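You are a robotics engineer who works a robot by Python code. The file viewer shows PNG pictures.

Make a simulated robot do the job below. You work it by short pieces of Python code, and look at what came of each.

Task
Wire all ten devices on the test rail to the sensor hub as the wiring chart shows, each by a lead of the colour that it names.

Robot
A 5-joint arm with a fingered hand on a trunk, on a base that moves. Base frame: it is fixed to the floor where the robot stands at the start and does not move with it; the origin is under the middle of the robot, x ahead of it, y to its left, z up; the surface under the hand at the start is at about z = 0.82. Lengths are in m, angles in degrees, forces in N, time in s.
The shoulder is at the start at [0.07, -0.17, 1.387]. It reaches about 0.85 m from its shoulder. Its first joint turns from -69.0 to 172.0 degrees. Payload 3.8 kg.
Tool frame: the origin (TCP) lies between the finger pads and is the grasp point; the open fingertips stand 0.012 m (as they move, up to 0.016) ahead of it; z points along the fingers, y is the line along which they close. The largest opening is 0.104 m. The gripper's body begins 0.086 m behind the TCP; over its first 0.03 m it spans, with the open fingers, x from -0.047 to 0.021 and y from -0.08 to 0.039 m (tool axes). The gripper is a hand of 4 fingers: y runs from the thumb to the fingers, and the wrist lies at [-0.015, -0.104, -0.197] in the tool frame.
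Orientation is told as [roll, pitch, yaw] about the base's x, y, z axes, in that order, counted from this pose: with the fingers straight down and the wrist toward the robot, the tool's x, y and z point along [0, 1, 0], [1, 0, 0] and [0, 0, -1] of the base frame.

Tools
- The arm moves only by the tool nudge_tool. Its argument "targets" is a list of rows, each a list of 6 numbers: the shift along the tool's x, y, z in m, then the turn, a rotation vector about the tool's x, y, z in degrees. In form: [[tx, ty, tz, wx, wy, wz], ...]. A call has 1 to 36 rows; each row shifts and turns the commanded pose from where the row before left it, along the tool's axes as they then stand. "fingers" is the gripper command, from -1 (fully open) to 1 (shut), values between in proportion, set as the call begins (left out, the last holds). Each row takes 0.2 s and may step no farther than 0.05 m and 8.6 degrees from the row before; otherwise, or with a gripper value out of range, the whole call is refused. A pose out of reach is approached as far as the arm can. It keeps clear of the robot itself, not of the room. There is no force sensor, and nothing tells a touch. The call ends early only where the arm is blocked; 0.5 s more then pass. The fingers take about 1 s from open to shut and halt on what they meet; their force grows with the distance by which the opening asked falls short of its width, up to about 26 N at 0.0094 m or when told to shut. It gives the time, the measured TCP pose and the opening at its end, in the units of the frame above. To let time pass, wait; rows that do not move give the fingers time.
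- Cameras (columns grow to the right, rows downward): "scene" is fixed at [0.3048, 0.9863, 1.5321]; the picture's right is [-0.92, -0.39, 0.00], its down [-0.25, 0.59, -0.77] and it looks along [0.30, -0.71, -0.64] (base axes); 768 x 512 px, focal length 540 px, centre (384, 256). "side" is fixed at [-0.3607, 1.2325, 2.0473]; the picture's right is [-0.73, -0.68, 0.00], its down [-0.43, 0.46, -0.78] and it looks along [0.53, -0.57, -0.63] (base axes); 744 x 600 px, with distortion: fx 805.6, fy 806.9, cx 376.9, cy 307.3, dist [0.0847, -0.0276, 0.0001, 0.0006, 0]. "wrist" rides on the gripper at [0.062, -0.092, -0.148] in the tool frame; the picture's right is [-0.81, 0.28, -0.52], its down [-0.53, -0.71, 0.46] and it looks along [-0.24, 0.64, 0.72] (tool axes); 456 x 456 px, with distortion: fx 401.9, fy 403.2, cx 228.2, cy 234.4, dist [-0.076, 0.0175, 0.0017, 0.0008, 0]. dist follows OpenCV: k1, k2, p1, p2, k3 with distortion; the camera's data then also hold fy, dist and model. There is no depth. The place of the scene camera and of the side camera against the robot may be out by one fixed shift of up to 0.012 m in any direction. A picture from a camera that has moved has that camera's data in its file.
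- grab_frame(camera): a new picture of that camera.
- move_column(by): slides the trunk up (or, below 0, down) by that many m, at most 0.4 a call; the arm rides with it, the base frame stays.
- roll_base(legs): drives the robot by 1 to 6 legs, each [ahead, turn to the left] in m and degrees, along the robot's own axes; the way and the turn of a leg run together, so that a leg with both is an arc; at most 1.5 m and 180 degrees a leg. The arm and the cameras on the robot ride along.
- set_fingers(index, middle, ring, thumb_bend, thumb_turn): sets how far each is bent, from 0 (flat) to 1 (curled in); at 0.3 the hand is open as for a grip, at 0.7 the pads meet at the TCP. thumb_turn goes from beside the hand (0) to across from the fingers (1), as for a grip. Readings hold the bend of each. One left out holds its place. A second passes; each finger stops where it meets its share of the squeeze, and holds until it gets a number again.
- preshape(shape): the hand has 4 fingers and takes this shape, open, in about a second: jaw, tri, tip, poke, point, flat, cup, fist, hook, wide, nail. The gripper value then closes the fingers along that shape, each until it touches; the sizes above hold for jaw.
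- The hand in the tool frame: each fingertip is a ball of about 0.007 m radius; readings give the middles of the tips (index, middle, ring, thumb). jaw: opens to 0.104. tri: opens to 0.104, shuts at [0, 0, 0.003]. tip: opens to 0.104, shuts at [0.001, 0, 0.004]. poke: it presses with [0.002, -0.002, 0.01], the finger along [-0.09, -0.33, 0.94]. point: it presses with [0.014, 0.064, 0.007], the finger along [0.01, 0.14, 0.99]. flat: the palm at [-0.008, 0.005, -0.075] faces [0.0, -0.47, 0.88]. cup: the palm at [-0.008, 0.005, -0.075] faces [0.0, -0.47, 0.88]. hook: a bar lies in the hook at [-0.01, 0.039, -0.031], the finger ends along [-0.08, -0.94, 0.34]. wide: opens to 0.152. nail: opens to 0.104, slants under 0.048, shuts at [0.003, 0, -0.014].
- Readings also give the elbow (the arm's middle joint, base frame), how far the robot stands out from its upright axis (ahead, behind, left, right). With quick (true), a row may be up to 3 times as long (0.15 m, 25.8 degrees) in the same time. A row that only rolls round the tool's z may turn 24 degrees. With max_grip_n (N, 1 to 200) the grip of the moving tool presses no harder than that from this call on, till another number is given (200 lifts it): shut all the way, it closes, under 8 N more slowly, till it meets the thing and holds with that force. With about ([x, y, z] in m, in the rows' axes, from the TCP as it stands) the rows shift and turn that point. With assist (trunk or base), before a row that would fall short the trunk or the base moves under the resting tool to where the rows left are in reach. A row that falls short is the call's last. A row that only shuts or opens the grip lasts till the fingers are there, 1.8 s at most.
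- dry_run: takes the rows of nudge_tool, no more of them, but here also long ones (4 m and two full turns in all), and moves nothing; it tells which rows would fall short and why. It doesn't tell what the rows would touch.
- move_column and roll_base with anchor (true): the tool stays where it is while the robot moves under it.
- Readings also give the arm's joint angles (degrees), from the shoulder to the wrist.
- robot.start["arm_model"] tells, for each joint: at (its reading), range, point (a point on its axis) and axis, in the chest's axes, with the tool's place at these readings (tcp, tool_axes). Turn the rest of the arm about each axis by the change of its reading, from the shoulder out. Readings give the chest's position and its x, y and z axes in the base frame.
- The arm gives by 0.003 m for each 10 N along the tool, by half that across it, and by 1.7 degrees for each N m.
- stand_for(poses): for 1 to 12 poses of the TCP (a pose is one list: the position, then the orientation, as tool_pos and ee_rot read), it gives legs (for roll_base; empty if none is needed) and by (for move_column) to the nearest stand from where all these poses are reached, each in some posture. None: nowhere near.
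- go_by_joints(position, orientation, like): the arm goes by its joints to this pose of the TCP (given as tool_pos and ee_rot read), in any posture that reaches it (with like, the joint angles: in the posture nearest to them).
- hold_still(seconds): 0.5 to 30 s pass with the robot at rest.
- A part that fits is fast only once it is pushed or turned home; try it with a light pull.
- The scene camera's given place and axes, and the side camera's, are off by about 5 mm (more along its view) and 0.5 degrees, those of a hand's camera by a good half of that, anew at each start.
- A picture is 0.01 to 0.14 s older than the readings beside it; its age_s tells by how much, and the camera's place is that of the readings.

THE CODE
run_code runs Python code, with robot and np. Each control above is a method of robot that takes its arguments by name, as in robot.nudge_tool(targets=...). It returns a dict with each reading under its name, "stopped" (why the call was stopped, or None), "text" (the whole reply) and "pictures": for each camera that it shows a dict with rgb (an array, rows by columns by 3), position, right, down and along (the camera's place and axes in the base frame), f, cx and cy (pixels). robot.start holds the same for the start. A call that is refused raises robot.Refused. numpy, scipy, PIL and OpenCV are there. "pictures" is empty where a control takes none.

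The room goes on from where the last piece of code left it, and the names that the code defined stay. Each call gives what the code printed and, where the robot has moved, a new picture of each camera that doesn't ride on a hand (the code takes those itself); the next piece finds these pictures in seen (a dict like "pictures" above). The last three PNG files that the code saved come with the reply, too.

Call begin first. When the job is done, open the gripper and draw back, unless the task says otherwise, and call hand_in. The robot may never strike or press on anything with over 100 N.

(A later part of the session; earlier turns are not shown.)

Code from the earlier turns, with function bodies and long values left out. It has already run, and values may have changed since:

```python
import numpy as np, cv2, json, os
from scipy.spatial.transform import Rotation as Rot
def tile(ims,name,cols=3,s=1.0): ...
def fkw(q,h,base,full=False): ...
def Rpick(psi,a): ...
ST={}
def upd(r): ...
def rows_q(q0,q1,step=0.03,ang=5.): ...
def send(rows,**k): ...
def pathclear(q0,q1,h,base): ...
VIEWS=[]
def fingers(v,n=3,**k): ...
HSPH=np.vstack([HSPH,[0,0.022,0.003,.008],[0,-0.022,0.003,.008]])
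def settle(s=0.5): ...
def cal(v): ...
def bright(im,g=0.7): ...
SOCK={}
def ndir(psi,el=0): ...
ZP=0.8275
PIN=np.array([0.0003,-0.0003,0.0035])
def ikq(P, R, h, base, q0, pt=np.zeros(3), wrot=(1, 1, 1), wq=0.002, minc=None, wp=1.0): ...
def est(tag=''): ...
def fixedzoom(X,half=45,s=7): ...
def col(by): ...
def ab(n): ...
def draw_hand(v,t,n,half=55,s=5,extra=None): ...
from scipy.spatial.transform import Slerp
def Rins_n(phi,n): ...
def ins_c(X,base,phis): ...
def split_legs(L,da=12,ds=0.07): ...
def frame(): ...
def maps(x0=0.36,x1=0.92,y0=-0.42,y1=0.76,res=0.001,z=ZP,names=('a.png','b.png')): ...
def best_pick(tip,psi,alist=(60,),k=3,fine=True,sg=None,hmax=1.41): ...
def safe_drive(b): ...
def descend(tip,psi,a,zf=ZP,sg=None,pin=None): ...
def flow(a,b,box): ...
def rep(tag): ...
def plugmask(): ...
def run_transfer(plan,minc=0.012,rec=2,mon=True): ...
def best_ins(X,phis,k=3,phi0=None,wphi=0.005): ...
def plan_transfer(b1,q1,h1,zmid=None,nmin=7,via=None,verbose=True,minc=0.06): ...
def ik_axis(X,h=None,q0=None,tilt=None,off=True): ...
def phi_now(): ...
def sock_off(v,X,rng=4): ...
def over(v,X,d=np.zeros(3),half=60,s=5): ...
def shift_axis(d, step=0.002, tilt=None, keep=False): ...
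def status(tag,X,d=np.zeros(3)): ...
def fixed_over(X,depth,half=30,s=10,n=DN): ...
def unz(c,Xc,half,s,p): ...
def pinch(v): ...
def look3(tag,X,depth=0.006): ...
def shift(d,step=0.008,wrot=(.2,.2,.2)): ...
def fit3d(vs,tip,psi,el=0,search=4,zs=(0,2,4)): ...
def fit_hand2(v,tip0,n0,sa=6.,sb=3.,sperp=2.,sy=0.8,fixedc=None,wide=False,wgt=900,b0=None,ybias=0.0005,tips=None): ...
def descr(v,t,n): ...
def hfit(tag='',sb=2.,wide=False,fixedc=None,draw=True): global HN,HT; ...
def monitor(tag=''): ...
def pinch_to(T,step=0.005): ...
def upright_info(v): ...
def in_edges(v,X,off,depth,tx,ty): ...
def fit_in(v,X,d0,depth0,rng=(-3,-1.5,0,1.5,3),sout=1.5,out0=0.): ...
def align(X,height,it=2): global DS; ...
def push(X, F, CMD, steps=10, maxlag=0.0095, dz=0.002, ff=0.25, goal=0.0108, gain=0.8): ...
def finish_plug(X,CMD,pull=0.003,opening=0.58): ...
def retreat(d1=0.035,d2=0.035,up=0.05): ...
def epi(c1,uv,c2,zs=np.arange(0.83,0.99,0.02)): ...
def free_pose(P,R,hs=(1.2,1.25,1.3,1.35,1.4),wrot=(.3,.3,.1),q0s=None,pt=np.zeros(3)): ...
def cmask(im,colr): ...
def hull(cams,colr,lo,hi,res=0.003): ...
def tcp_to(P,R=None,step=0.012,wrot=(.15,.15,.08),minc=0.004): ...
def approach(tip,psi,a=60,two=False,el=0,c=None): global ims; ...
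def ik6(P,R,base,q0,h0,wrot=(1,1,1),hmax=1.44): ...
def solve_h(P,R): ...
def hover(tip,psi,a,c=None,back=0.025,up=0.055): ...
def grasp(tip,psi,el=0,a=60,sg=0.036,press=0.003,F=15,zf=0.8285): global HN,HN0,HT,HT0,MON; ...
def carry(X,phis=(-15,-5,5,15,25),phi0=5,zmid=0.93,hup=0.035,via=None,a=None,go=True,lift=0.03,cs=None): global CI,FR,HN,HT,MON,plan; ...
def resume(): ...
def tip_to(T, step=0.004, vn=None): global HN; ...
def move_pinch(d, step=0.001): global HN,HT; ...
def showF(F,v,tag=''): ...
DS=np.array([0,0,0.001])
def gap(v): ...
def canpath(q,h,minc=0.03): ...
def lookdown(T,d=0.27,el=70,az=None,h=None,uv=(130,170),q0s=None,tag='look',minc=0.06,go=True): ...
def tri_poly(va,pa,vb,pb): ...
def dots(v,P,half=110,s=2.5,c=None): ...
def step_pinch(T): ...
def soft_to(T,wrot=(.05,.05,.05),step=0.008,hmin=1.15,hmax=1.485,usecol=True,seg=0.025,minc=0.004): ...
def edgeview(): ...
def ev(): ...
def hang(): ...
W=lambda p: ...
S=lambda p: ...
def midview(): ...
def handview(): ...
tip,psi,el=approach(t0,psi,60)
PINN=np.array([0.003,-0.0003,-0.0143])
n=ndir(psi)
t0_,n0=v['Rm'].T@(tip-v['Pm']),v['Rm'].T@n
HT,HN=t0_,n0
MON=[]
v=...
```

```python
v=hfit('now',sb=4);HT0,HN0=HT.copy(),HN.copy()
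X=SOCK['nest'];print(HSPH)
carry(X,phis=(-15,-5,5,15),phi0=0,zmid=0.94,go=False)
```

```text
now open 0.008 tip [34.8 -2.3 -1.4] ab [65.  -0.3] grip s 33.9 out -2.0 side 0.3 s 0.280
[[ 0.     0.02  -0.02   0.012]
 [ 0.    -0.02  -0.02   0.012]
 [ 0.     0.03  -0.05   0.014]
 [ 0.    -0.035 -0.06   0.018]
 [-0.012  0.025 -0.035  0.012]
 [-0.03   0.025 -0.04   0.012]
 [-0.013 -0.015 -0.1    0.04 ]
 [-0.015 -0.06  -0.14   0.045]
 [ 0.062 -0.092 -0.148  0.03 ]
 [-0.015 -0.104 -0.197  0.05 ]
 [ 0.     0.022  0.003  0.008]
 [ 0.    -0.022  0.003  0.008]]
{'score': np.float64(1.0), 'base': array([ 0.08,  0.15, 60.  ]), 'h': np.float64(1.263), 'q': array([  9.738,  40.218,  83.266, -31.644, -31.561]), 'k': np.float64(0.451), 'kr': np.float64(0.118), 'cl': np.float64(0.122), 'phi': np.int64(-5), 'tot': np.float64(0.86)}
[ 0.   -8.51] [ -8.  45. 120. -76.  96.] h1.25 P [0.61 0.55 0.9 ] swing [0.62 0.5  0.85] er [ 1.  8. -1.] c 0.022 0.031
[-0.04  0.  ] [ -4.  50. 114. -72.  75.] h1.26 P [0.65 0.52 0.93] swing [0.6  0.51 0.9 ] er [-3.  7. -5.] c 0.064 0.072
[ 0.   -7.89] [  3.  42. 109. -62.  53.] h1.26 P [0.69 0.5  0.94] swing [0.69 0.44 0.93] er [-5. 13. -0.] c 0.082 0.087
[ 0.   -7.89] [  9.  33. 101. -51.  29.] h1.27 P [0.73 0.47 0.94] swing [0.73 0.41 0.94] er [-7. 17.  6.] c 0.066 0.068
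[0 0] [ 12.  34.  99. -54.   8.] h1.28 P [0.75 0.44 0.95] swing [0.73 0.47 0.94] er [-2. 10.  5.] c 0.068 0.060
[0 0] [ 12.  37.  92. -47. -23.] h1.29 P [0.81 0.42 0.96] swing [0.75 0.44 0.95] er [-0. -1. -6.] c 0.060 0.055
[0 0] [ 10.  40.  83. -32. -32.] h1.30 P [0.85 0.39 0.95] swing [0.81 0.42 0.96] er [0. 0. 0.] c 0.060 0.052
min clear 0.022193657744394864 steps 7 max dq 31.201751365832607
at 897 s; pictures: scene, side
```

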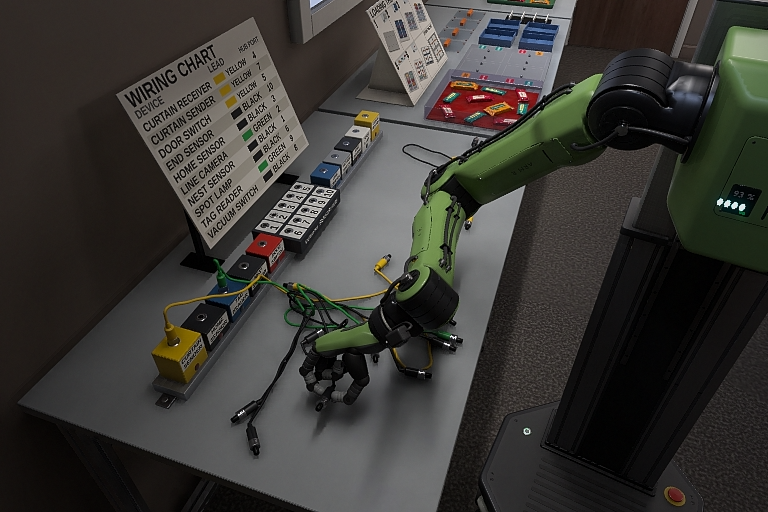

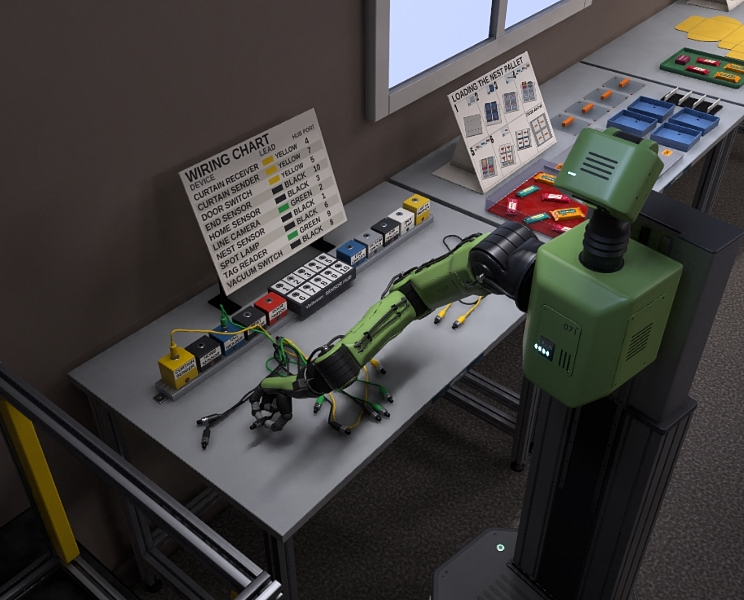

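```python
resume()
```

```text
6 open 0.0077 tip [35.  -2.6 -0.9] ab [65.2 -1.7] grip s 33.8 out -1.6 side -0.0 s 0.239
5 open 0.0077 tip [34.9 -2.5 -0.7] ab [65.4 -1.7] grip s 33.9 out -1.2 side 0.2 s 0.275
4 open 0.0077 tip [35.  -2.7 -0.8] ab [65.7 -1.8] grip s 33.9 out -1.2 side 0.0 s 0.261
3 open 0.0077 tip [35.1 -2.7 -1. ] ab [66.  -1.8] grip s 33.9 out -1.2 side 0.0 s 0.244
2 open 0.0077 tip [35.1 -2.6 -1. ] ab [66.  -1.6] grip s 33.9 out -1.3 side -0.0 s 0.225
1 open 0.0077 tip [35.1 -2.5 -0.8] ab [65.8 -1.3] grip s 34.0 out -1.2 side -0.1 s 0.215
0 open 0.0077 tip [35.3 -2.4 -1.2] ab [66.6 -1.4] grip s 34.1 out -1.2 side 0.0 s 0.224
there open 0.0077 tip [35.3 -2.5 -1.2] ab [66.8 -1.5] grip s 34.1 out -1.1 side 0.1 s 0.217
   tip-X [ 0.7 -2.3 33.3] n [-0.03 -0.02 -1.  ] tilt 2.2 phi -5
at 922 s; pictures: scene, side, a.png, b.png
```

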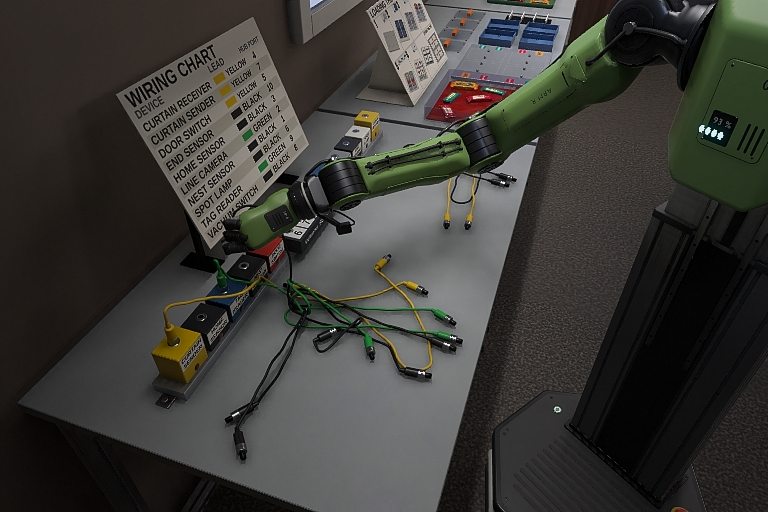

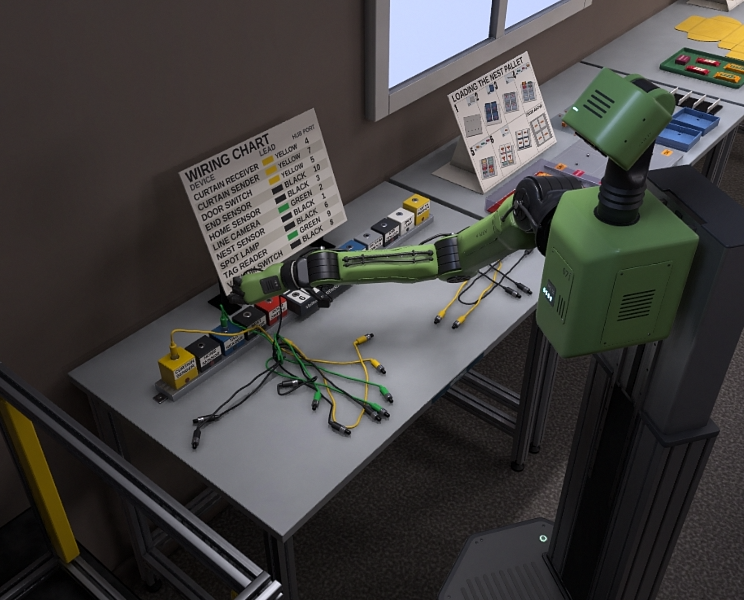

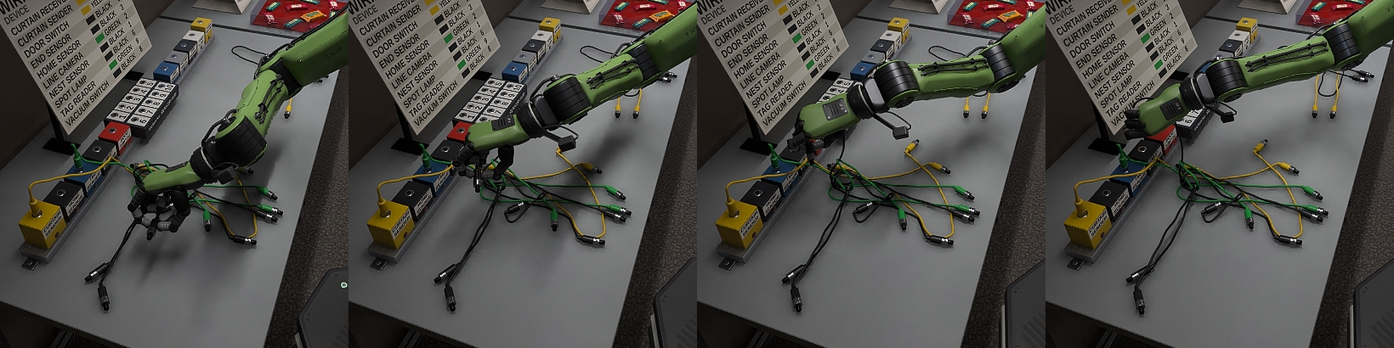

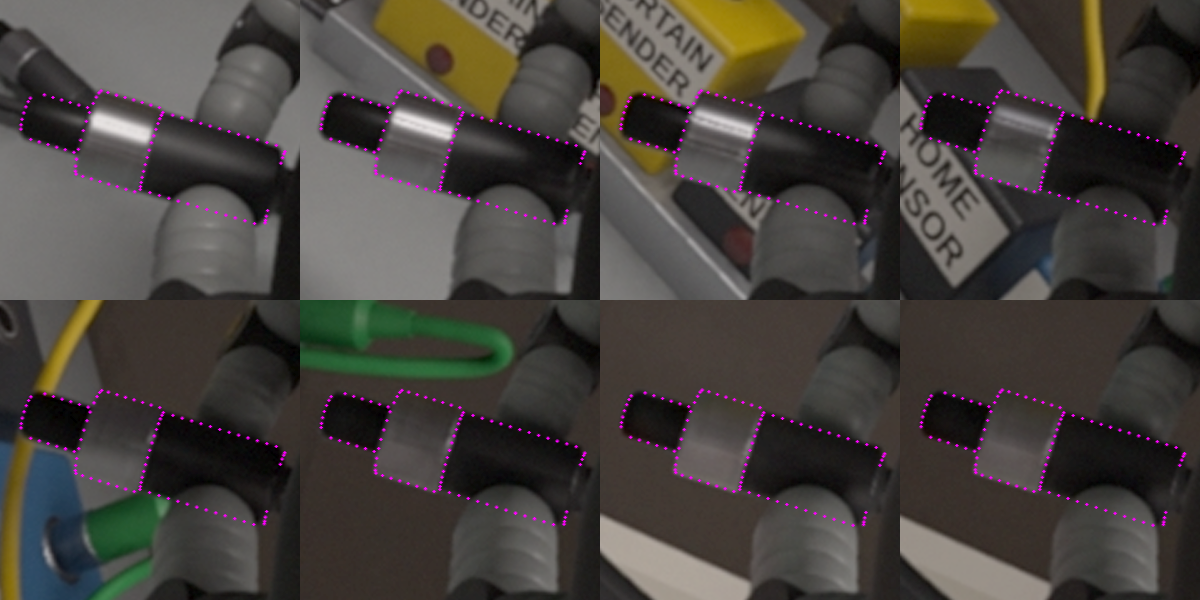

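```python
MON=[];col(-0.018);settle()
v,e=align(X,0.005)
r=shift_axis(e+[0,0,-0.009],0.001);settle();v=est('in');F=fit_in(v,X,DS,0.004,out0=-1.2);MON.append(F['im']);print('in depth %.1f'%(F['depth']*1000),F['tilt'],F['s'],F['score'])
tile(MON,'a.png',4,1.3)
```

```text
align open 0.0076 tip [35.  -2.7 -0.3] ab [65.7 -2.1] grip s 34.2 out -0.8 side 0.3 s 0.169
   sock [-0.2  0.4  0.6] 0.15 err [-2.1  4.  -9.2] n [-0.017 -0.031 -0.999]
align open 0.0076 tip [35.2 -2.9 -1. ] ab [66.1 -2.3] grip s 34.1 out -1.3 side 0.1 s 0.212
   sock [-0.3  0.5  0.9] 0.15 err [0.6 0.1 0.4] n [-0.003 -0.005 -1.   ]
in depth 2.3 [-1.0415  1.8239] 0.035040713191624745 0.19519288811620086
at 928 s; pictures: scene, side, a.png
```

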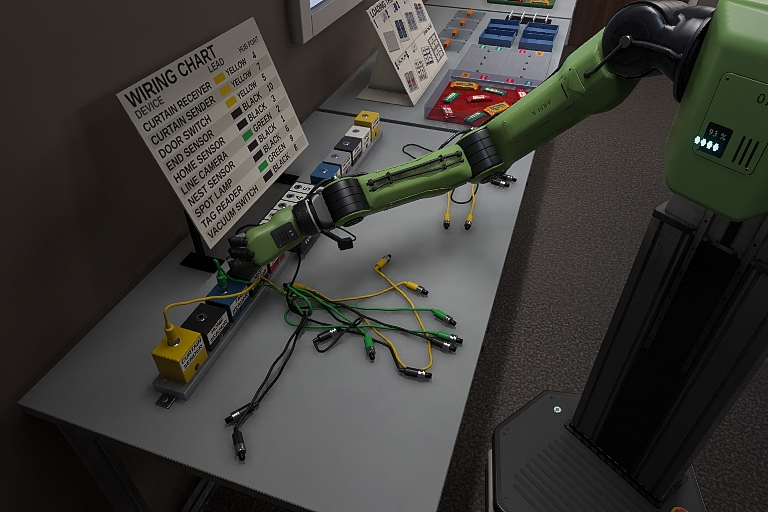

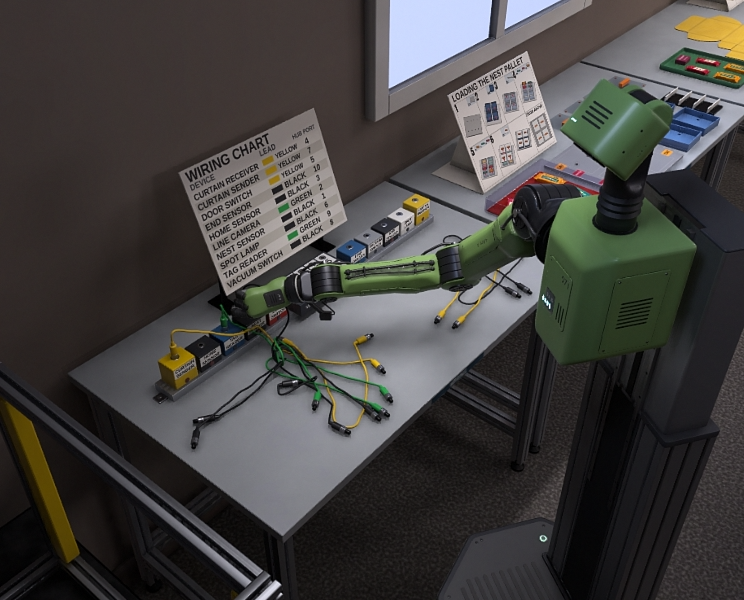

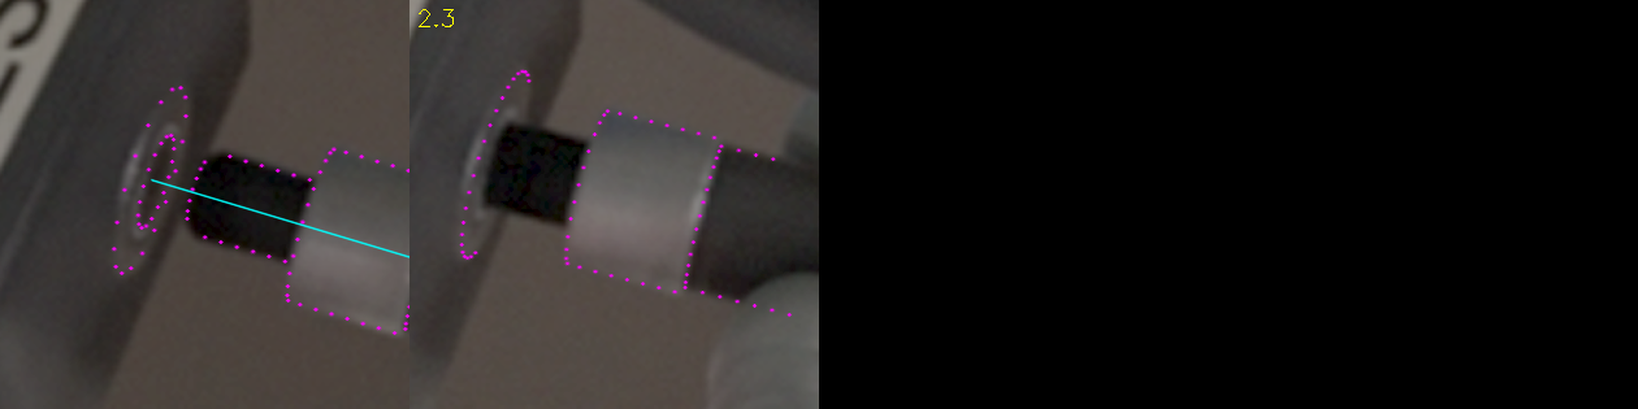

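```python
CMD=np.r_[v['Pm'][:2],cal(VIEWS[-2])['Pm'][2]+e[2]-0.009];print(v['Pm']-CMD)
OUT0=-1.2
_fit_in=fit_in
def fit_in(v,X,d0,depth0,rng=(-3,-1.5,0,1.5,3),sout=1.5,out0=None): return _fit_in(v,X,d0,depth0,rng,sout,OUT0 if out0 is None else out0)
MON=[]
F,CMD=push(X,F,CMD,9)
tile(MON,'a.png',5,1.0)
```

```text
[0.     0.     0.0018]
push 0 depth 3.5 tilt [-0.9 -0.2] grip s 34.8 lag [-0.3 -0.1  2.1] open 0.0066 sc 0.19 
push 1 depth 5.1 tilt [-0.9 -0.2] grip s 34.9 lag [-0.8  0.3  2.6] open 0.0066 sc 0.19 
push 2 depth 5.3 tilt [-0.5  1. ] grip s 34.2 lag [-1.8  1.8  3.8] open 0.0066 sc 0.19 
push 3 depth 6.5 tilt [-1.4 -0.6] grip s 34.6 lag [-2.2  1.9  4.9] open 0.007 sc 0.19 
push 4 depth 7.7 tilt [-1.5 -0.3] grip s 35.1 lag [-2.5  1.7  6. ] open 0.007 sc 0.18 
push 5 depth 8.4 tilt [-3.5 -0.6] grip s 34.2 lag [-3.5  2.5  6.8] open 0.0069 sc 0.19 
push 6 depth 11.5 tilt [ 2.1 -1.2] grip s 34.1 lag [-3.   2.   5.6] open 0.0069 sc 0.19 
push 7 depth 11.9 tilt [2.3 0.1] grip s 34.0 lag [-2.1  2.6  7.2] open 0.0071 sc 0.19
at 940 s; pictures: scene, side, a.png
```

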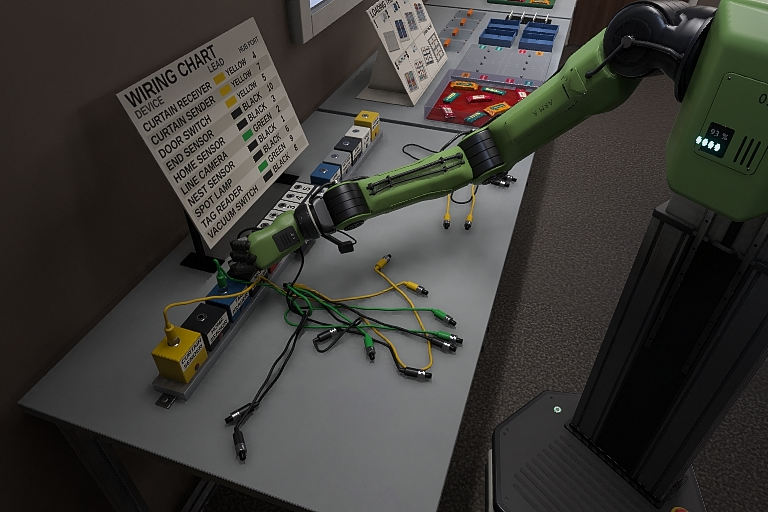

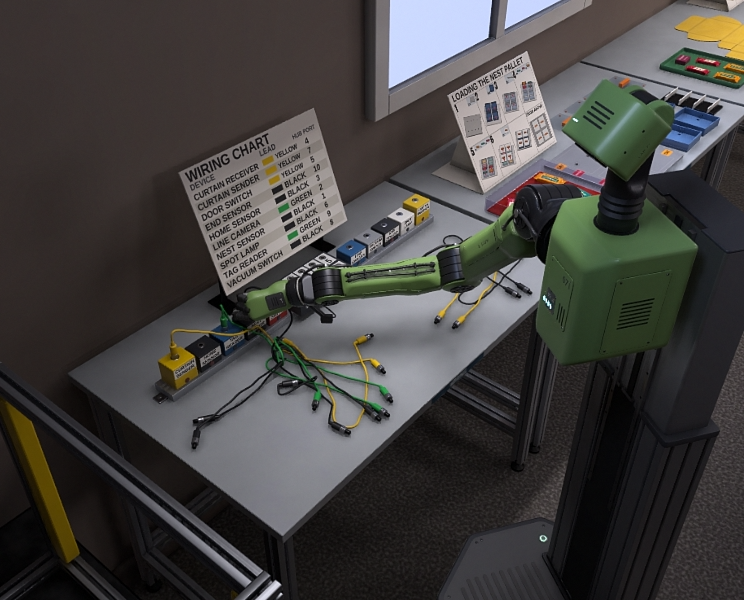

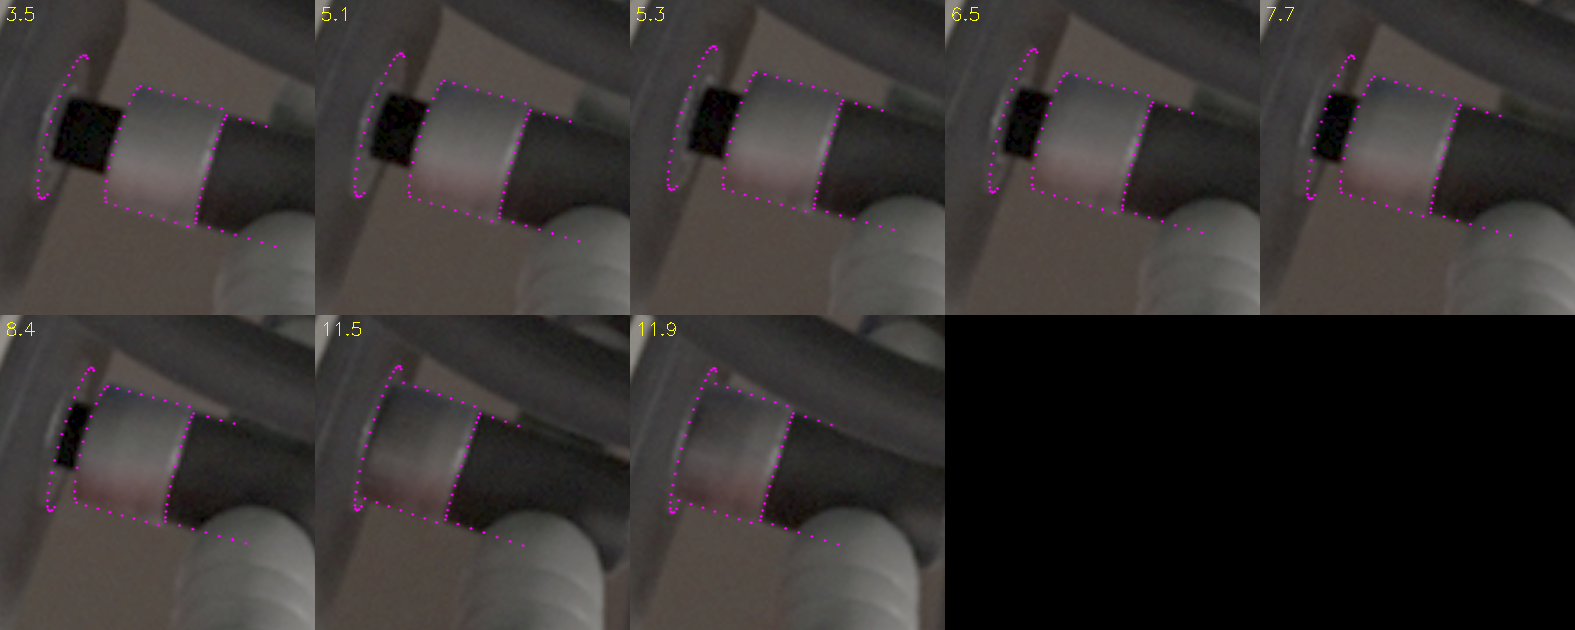

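```python
MON=[];FR=[]
F=finish_plug(X,CMD,opening=0.42);v=retreat(0.04,0.035,0.05)
tile(MON,'b.png',4);tile(FR,'a.png',2)
```

```text
pull: depth 11.7 -> 10.6 lag [ 2.1 -0.4  0.1]
released depth 11.2 [4.3 0.6] 0.0297
at 951 s; pictures: scene, side, b.png, a.png
```

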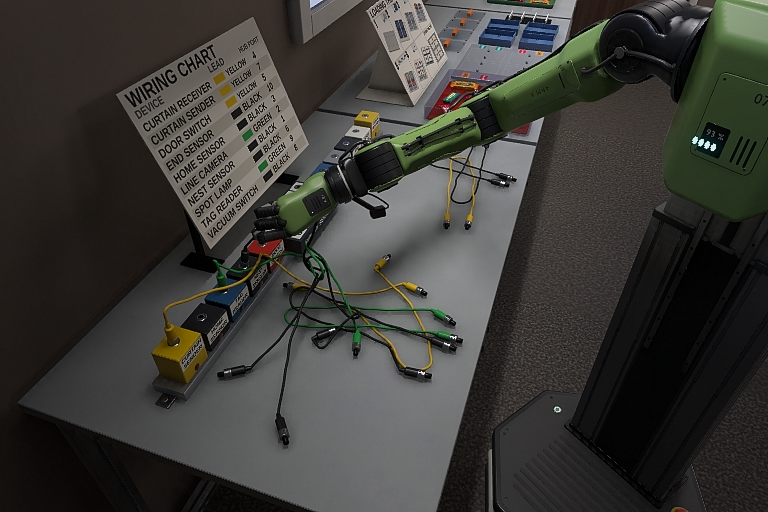

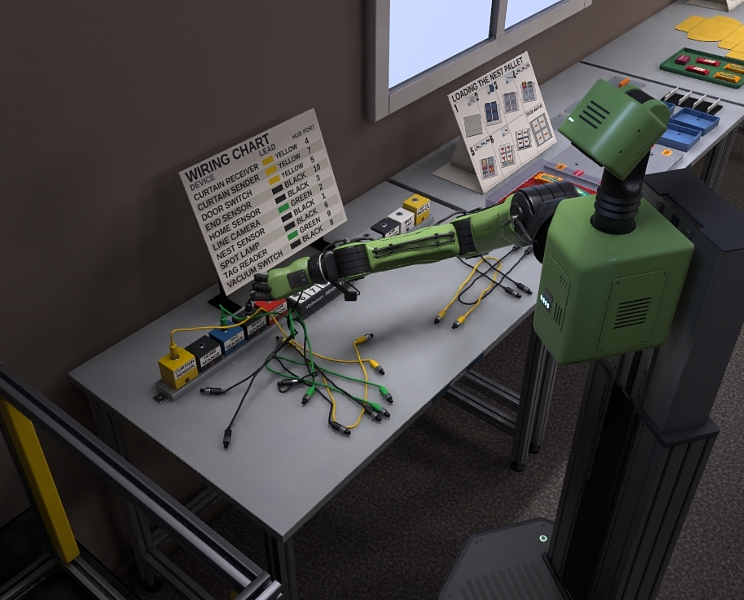

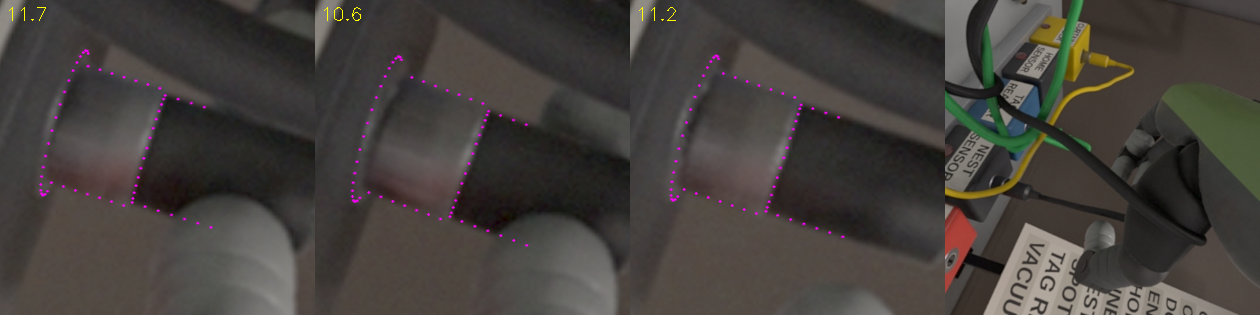

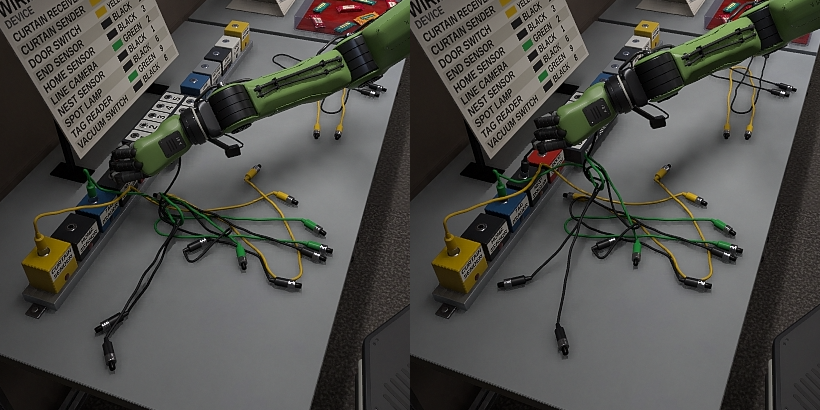

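```python
v=est();print(pinch(v),ST['q'],ST['h'])
tile([cv2.resize(bright(v['rgb'],0.55),(700,700),interpolation=cv2.INTER_CUBIC)]+[cv2.resize(x,(700,700)) for x in fixedzoom([0.77,0.38,0.92],70)],'a.png',3,0.85)
```

```text
[0.7733 0.3733 0.9855] [ -3.5  51.1 104.8 -39.9 -17.9] 1.2806
at 952 s; pictures: a.png
```

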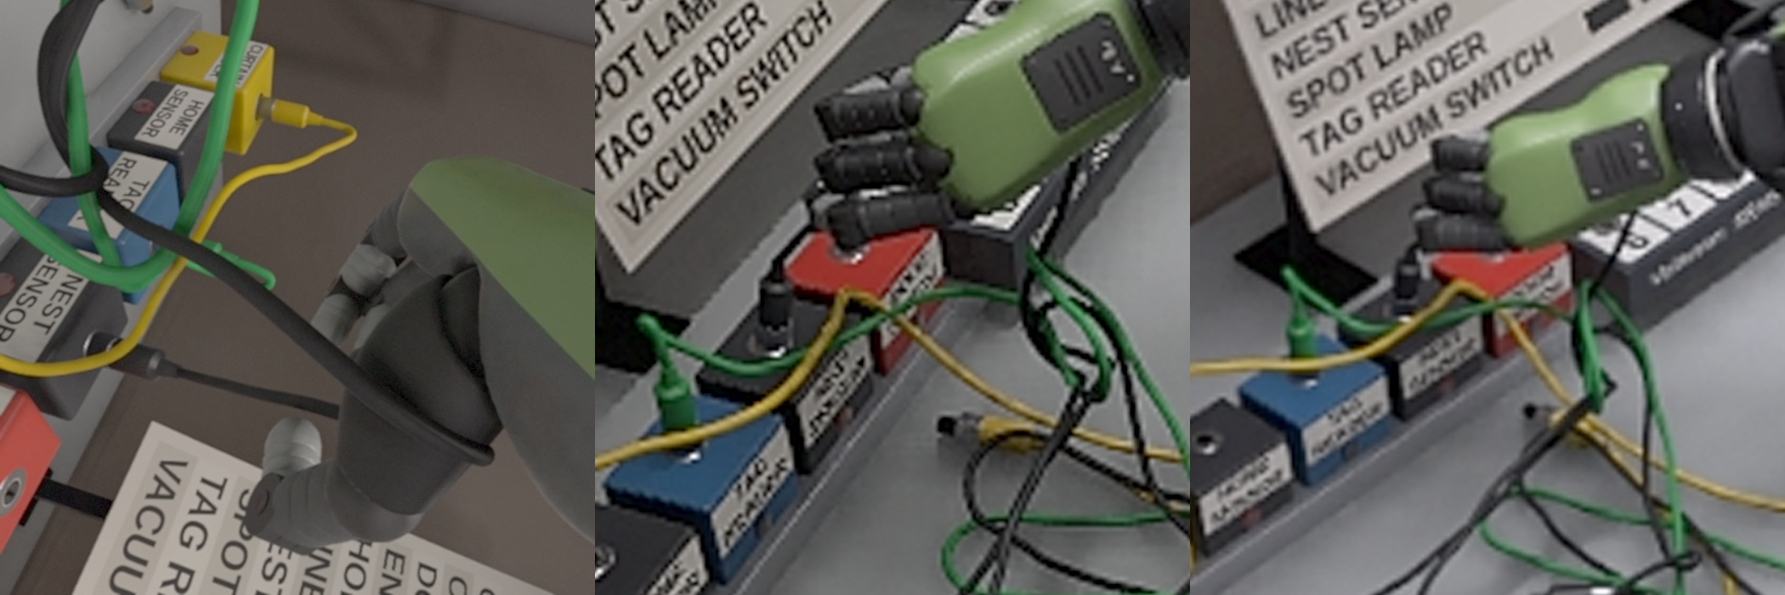

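```python
upd(robot.preshape(shape='tip'));fingers(0.3,4);o=[]
def sv(T=[0.75,0.38,0.92],half=90): 
    return cv2.resize(fixedzoom(T,half,3)[0],(480,480))
T=np.array([0.745,0.385,0.92])
for R in (Rpick(50,75),Rpick(60,70),Rpick(70,75)):
    r=free_pose(T,R,hs=(1.28,1.32,1.36,1.40),q0s=[[3,42,100,-62,53]],wrot=(.1,.1,.03))[0];print(r[0],r[1],np.round(r[2]),np.round(r[4]),fkw(r[2],r[1],ST['base'])[1][:,2])
```

```text
0.6863831324462214 1.28 [ 19.  34.  94. -96.  87.] [  6.   1. -11.] [ 0.0903  0.2688 -0.959 ]
0.2403903826762366 1.28 [ 16.  35.  97. -91.  90.] [ 2.  0. -3.] [ 0.1407  0.3187 -0.9373]
0.0573520516845704 1.28 [ 18.  34.  96. -93.  81.] [-0. -0.  1.] [ 0.0952  0.2379 -0.9666]
at 955 s; pictures: scene, side
```

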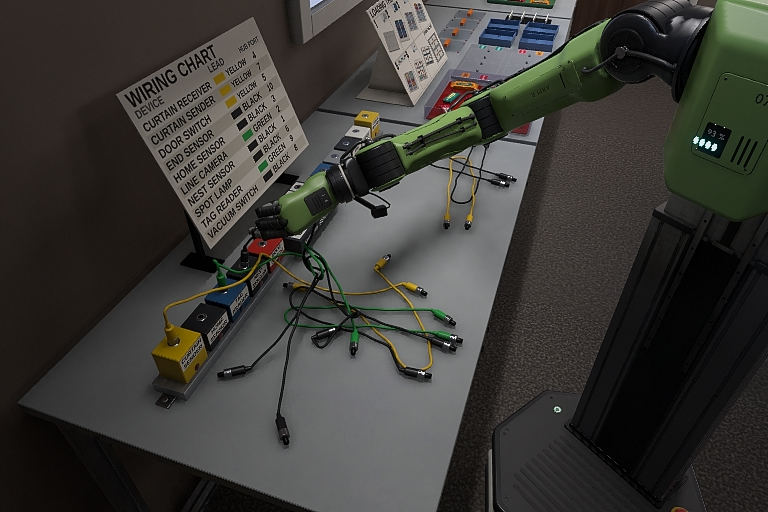

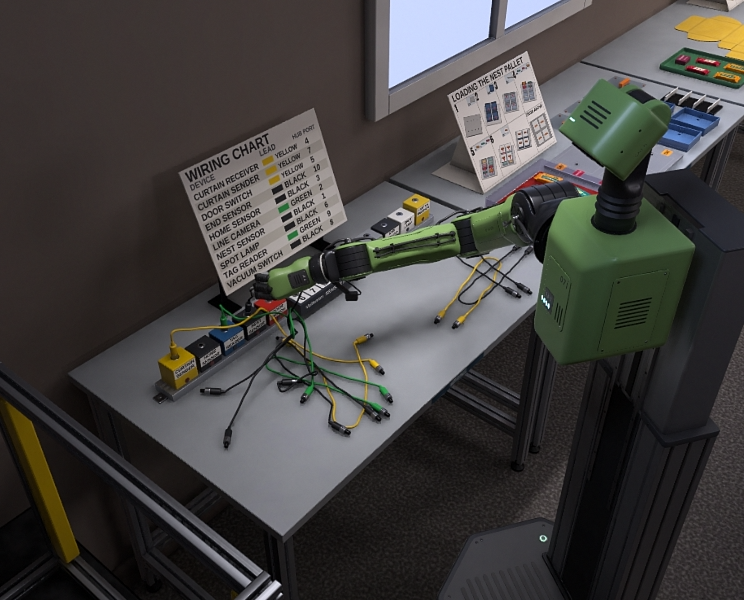

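```python
def reorient(T,R,q1=None,n=8,wrot=(.1,.1,.03),minc=0.015):
    q=ST['q'].copy();P0,R0=fkw(q,ST['h'],ST['base']);sl=Slerp([0,1],Rot.from_matrix([R0,R]));rows=[]
    for i in range(1,n+1):
        qn,ep,er=ikq(P0+(np.array(T)-P0)*i/n,sl(i/n).as_matrix(),ST['h'],ST['base'],q if q1 is None else q+(q1-q)/(n-i+1),wrot=wrot,wq=0.1)
        assert pathclear(q,qn,ST['h'],ST['base'])>minc;rows+=list(rows_q(q,qn,0.015,4));q=qn
    r=send(rows);settle()
    if r['stopped']: raise RuntimeError(r['stopped'])
o=[];o2=[]
reorient([0.76,0.385,0.935],Rpick(80,70)@Rot.from_rotvec([0,0,-35],degrees=True).as_matrix());print(ST['q'],ST['R'][:,2]);v=est();o.append(sv());o2.append(cv2.resize(bright(v['rgb'],0.6),(480,480)))
col(0.03);settle();v=est();o.append(sv());o2.append(cv2.resize(bright(v['rgb'],0.6),(480,480)))
tile(o+o2,'a.png',4)
```

```text
[  4.6  42.2 102.7 -62.5  45.8] [ 0.3716  0.0986 -0.9231]
at 962 s; pictures: scene, side, a.png
```

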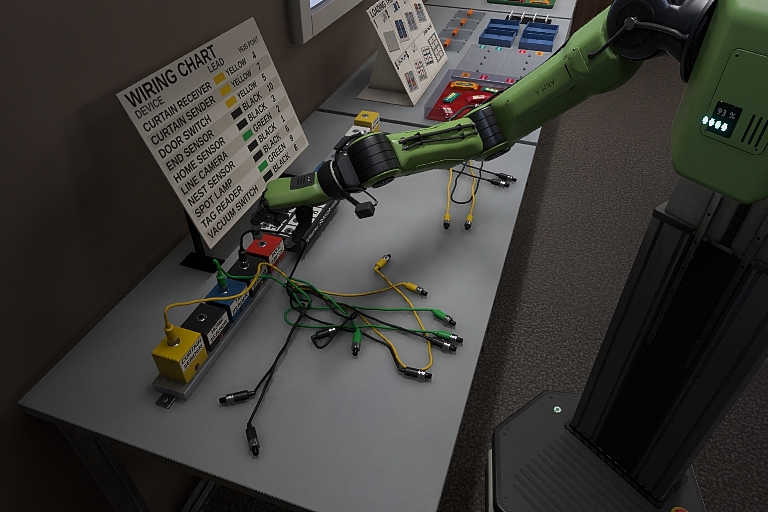

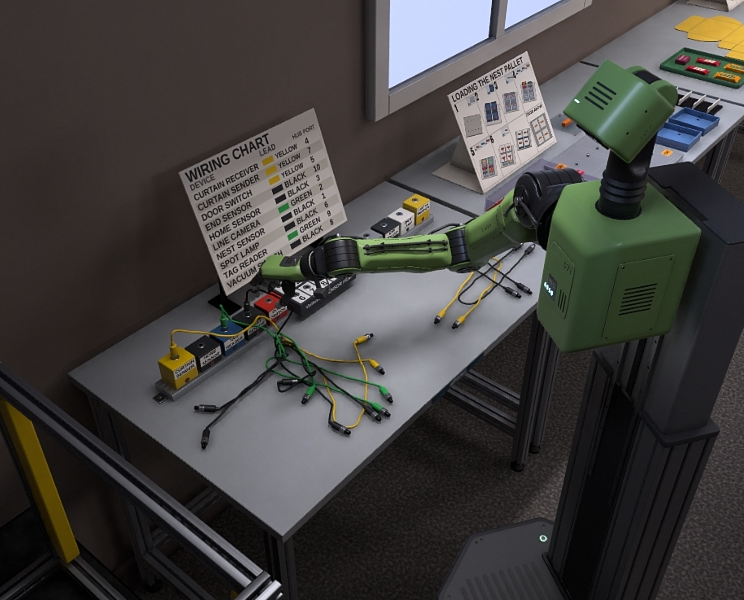

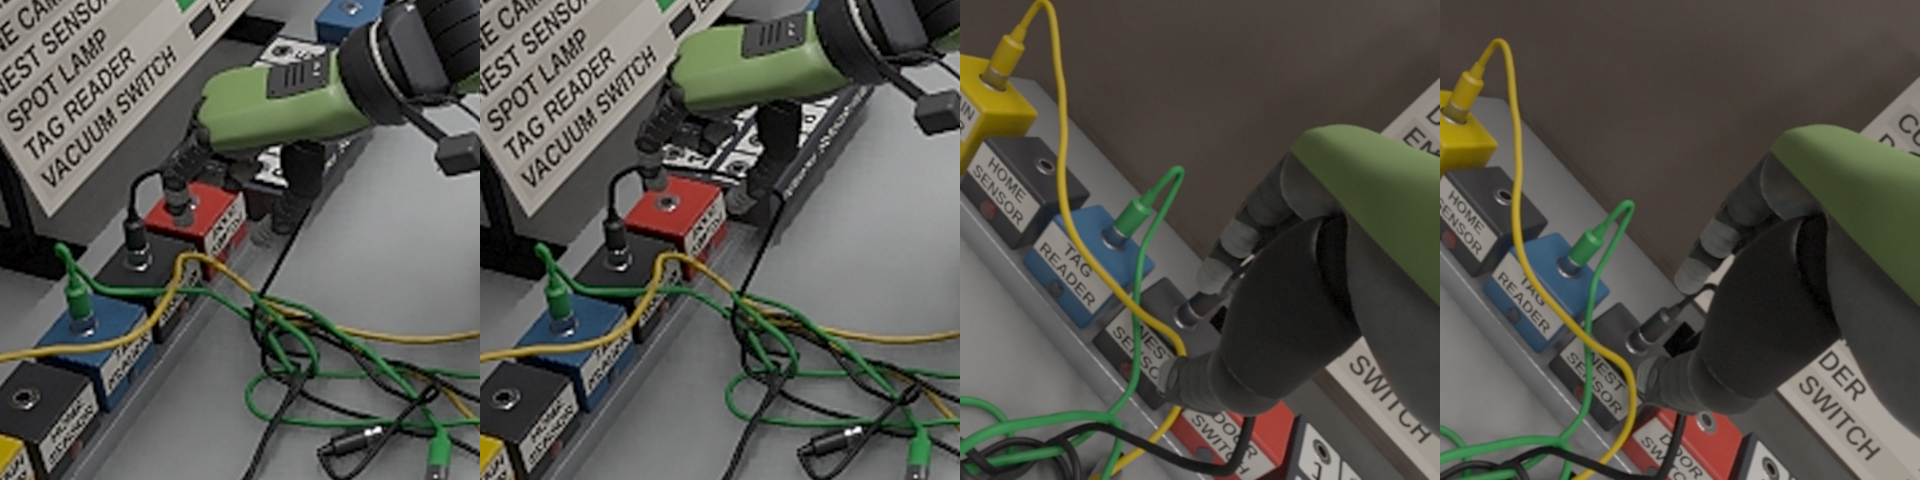

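```python
o=[]
col(0.03);settle();o.append(sv());col(0.05);settle();o.append(sv())
tile(o,'c.png',4)
```

```text
at 965 s; pictures: scene, side, c.png
```

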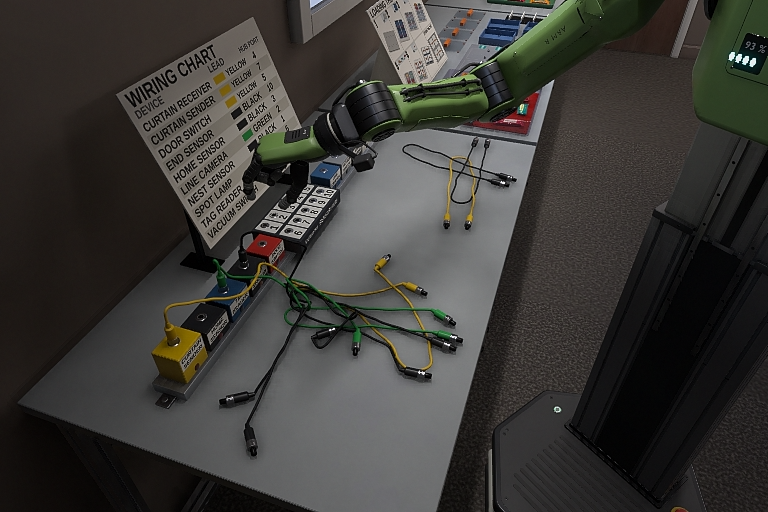

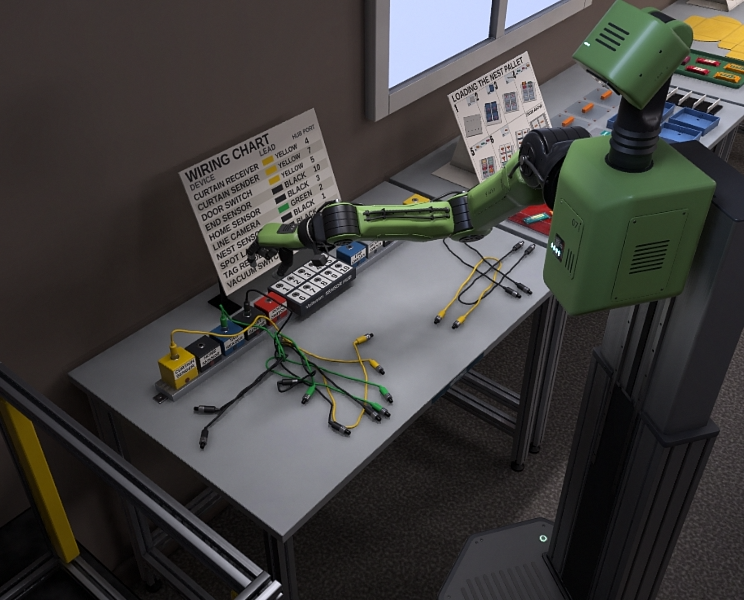

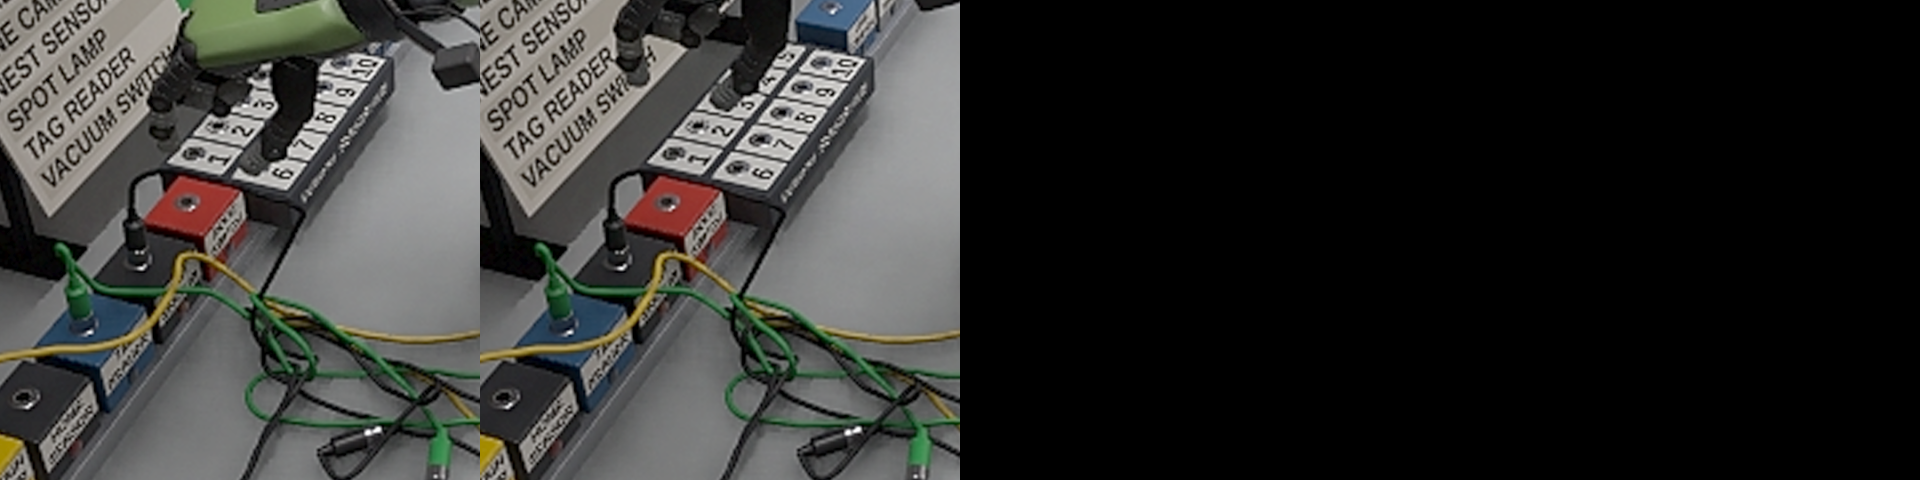

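```python
maps(0.38,0.90,0.12,0.76,0.0006)
```

```text
at 965 s; pictures: a.png, b.png
```

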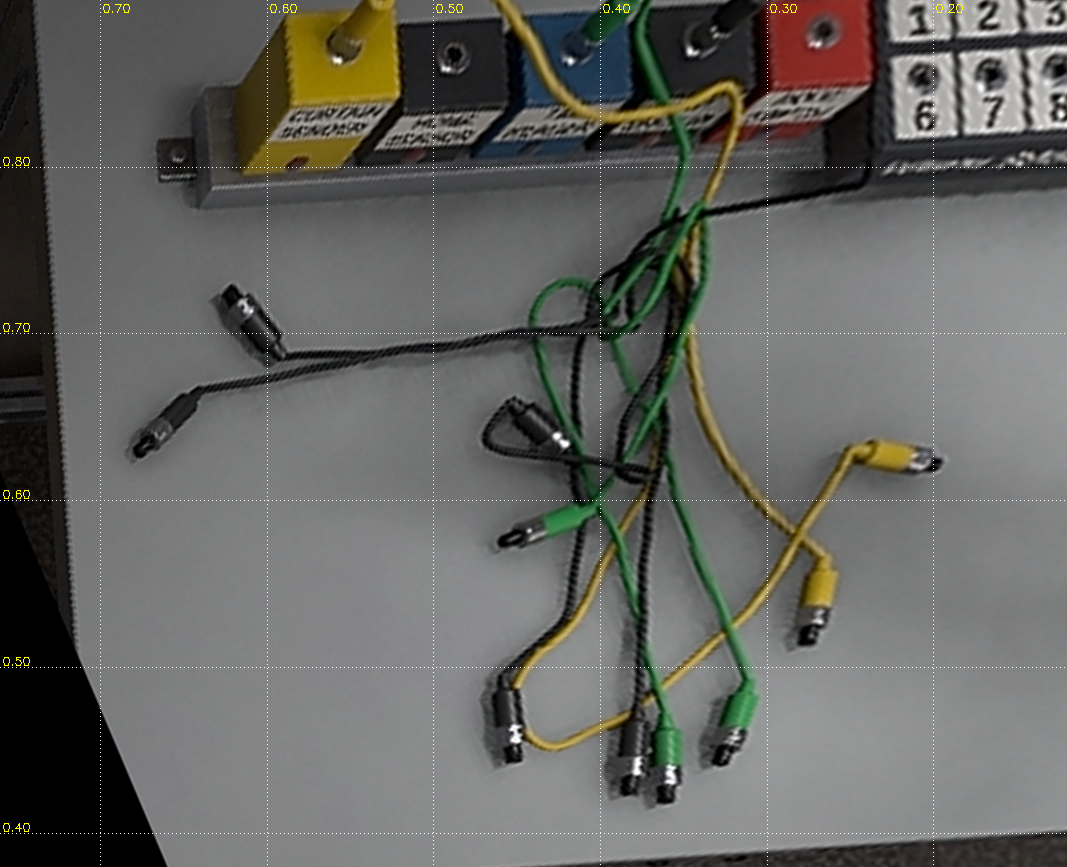

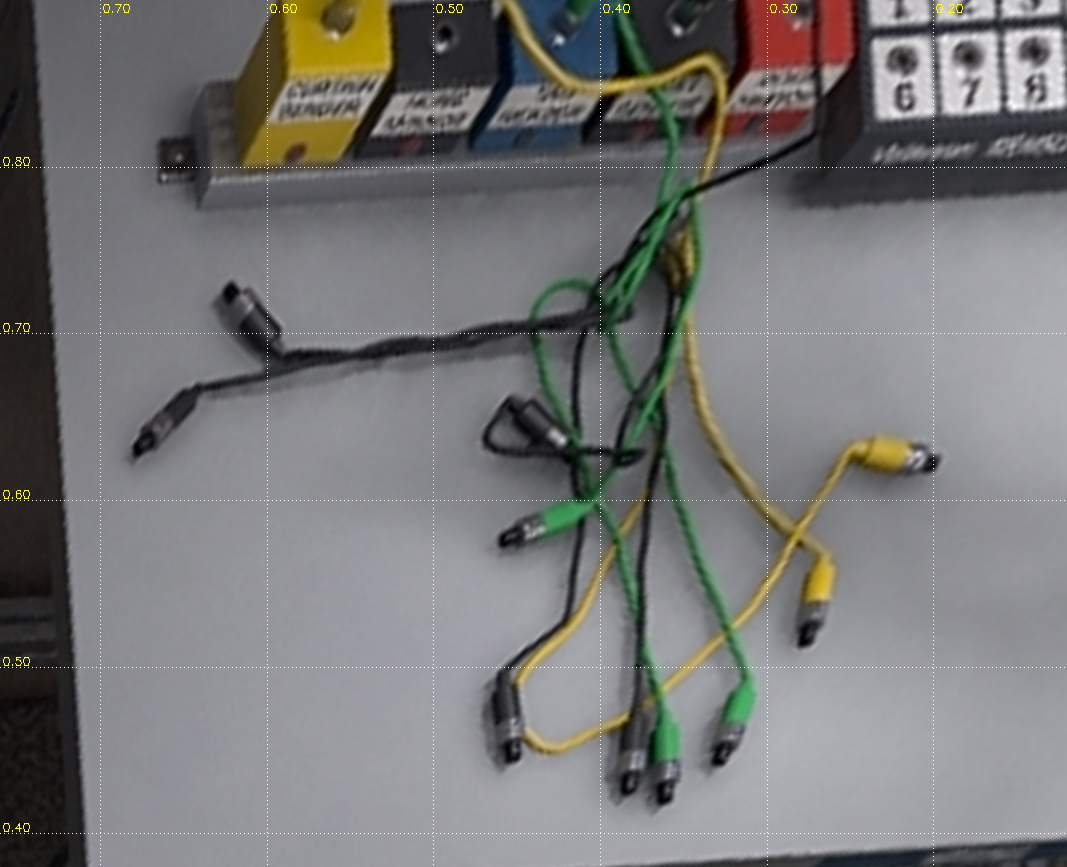

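```python
HSPH_TIP=HSPH.copy();PIN_TIP=PIN.copy()
HSPH_NAIL=HSPH.copy();HSPH_NAIL[0]=[0.002,0.036,-0.028,0.010];HSPH_NAIL[1]=[0.002,-0.042,-0.020,0.010];HSPH_NAIL[-2]=[0.003,0.02,-0.014,0.007];HSPH_NAIL[-1]=[0.003,-0.02,-0.014,0.007]
SHAPE='tip'
def shape(s,op=0.5):
    global HSPH,PIN,SHAPE,OUT0
    upd(robot.preshape(shape=s));fingers(op,5);SHAPE=s
    HSPH,PIN,OUT0=(HSPH_NAIL,PINN,-1.2) if s=='nail' else (HSPH_TIP,PIN_TIP,0.)
shape('nail')
for psi_ in (30,38,46):
    print(psi_);cs=best_pick([0.727,0.623,ZP],psi_,(60,70),k=2)
```

```text
30
{'tot': np.float64(0.84), 'score': np.float64(1.0), 'base': array([ 0.081,  0.149, 99.881]), 'h': np.float64(1.257), 'q': array([ 15.657,  46.59 ,  55.759, -92.54 , 148.218]), 'sl': np.float64(2.018), 'a': np.int64(60)}
{'tot': np.float64(0.84), 'score': np.float64(1.0), 'base': array([  0.08,   0.15, 100.  ]), 'h': np.float64(1.26), 'q': array([ 15.567,  46.514,  54.977, -91.778, 148.398]), 'sl': np.float64(2.066), 'a': np.int64(60)}
38
{'tot': np.float64(0.84), 'score': np.float64(1.0), 'base': array([ 0.081,  0.149, 99.881]), 'h': np.float64(1.288), 'q': array([ 10.674,  45.898,  56.066, -83.777, 146.099]), 'sl': np.float64(2.319), 'a': np.int64(60)}
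{'tot': np.float64(0.84), 'score': np.float64(1.0), 'base': array([  0.08,   0.15, 100.  ]), 'h': np.float64(1.291), 'q': array([ 10.607,  45.851,  55.364, -83.111, 146.246]), 'sl': np.float64(2.354), 'a': np.int64(60)}
46
{'tot': np.float64(0.845), 'score': np.float64(1.0), 'base': array([ 0.08,  0.2 , 90.  ]), 'h': np.float64(1.245), 'q': array([  4.385,  46.265,  79.133, -89.709, 137.87 ]), 'sl': np.float64(2.05), 'a': np.int64(60)}
{'tot': np.float64(0.845), 'score': np.float64(1.0), 'base': array([ 0.08,  0.2 , 90.  ]), 'h': np.float64(1.287), 'q': array([ 11.893,  42.117,  65.674, -87.495, 127.961]), 'sl': np.float64(1.811), 'a': np.int64(70)}
at 969 s; pictures: scene, side
```

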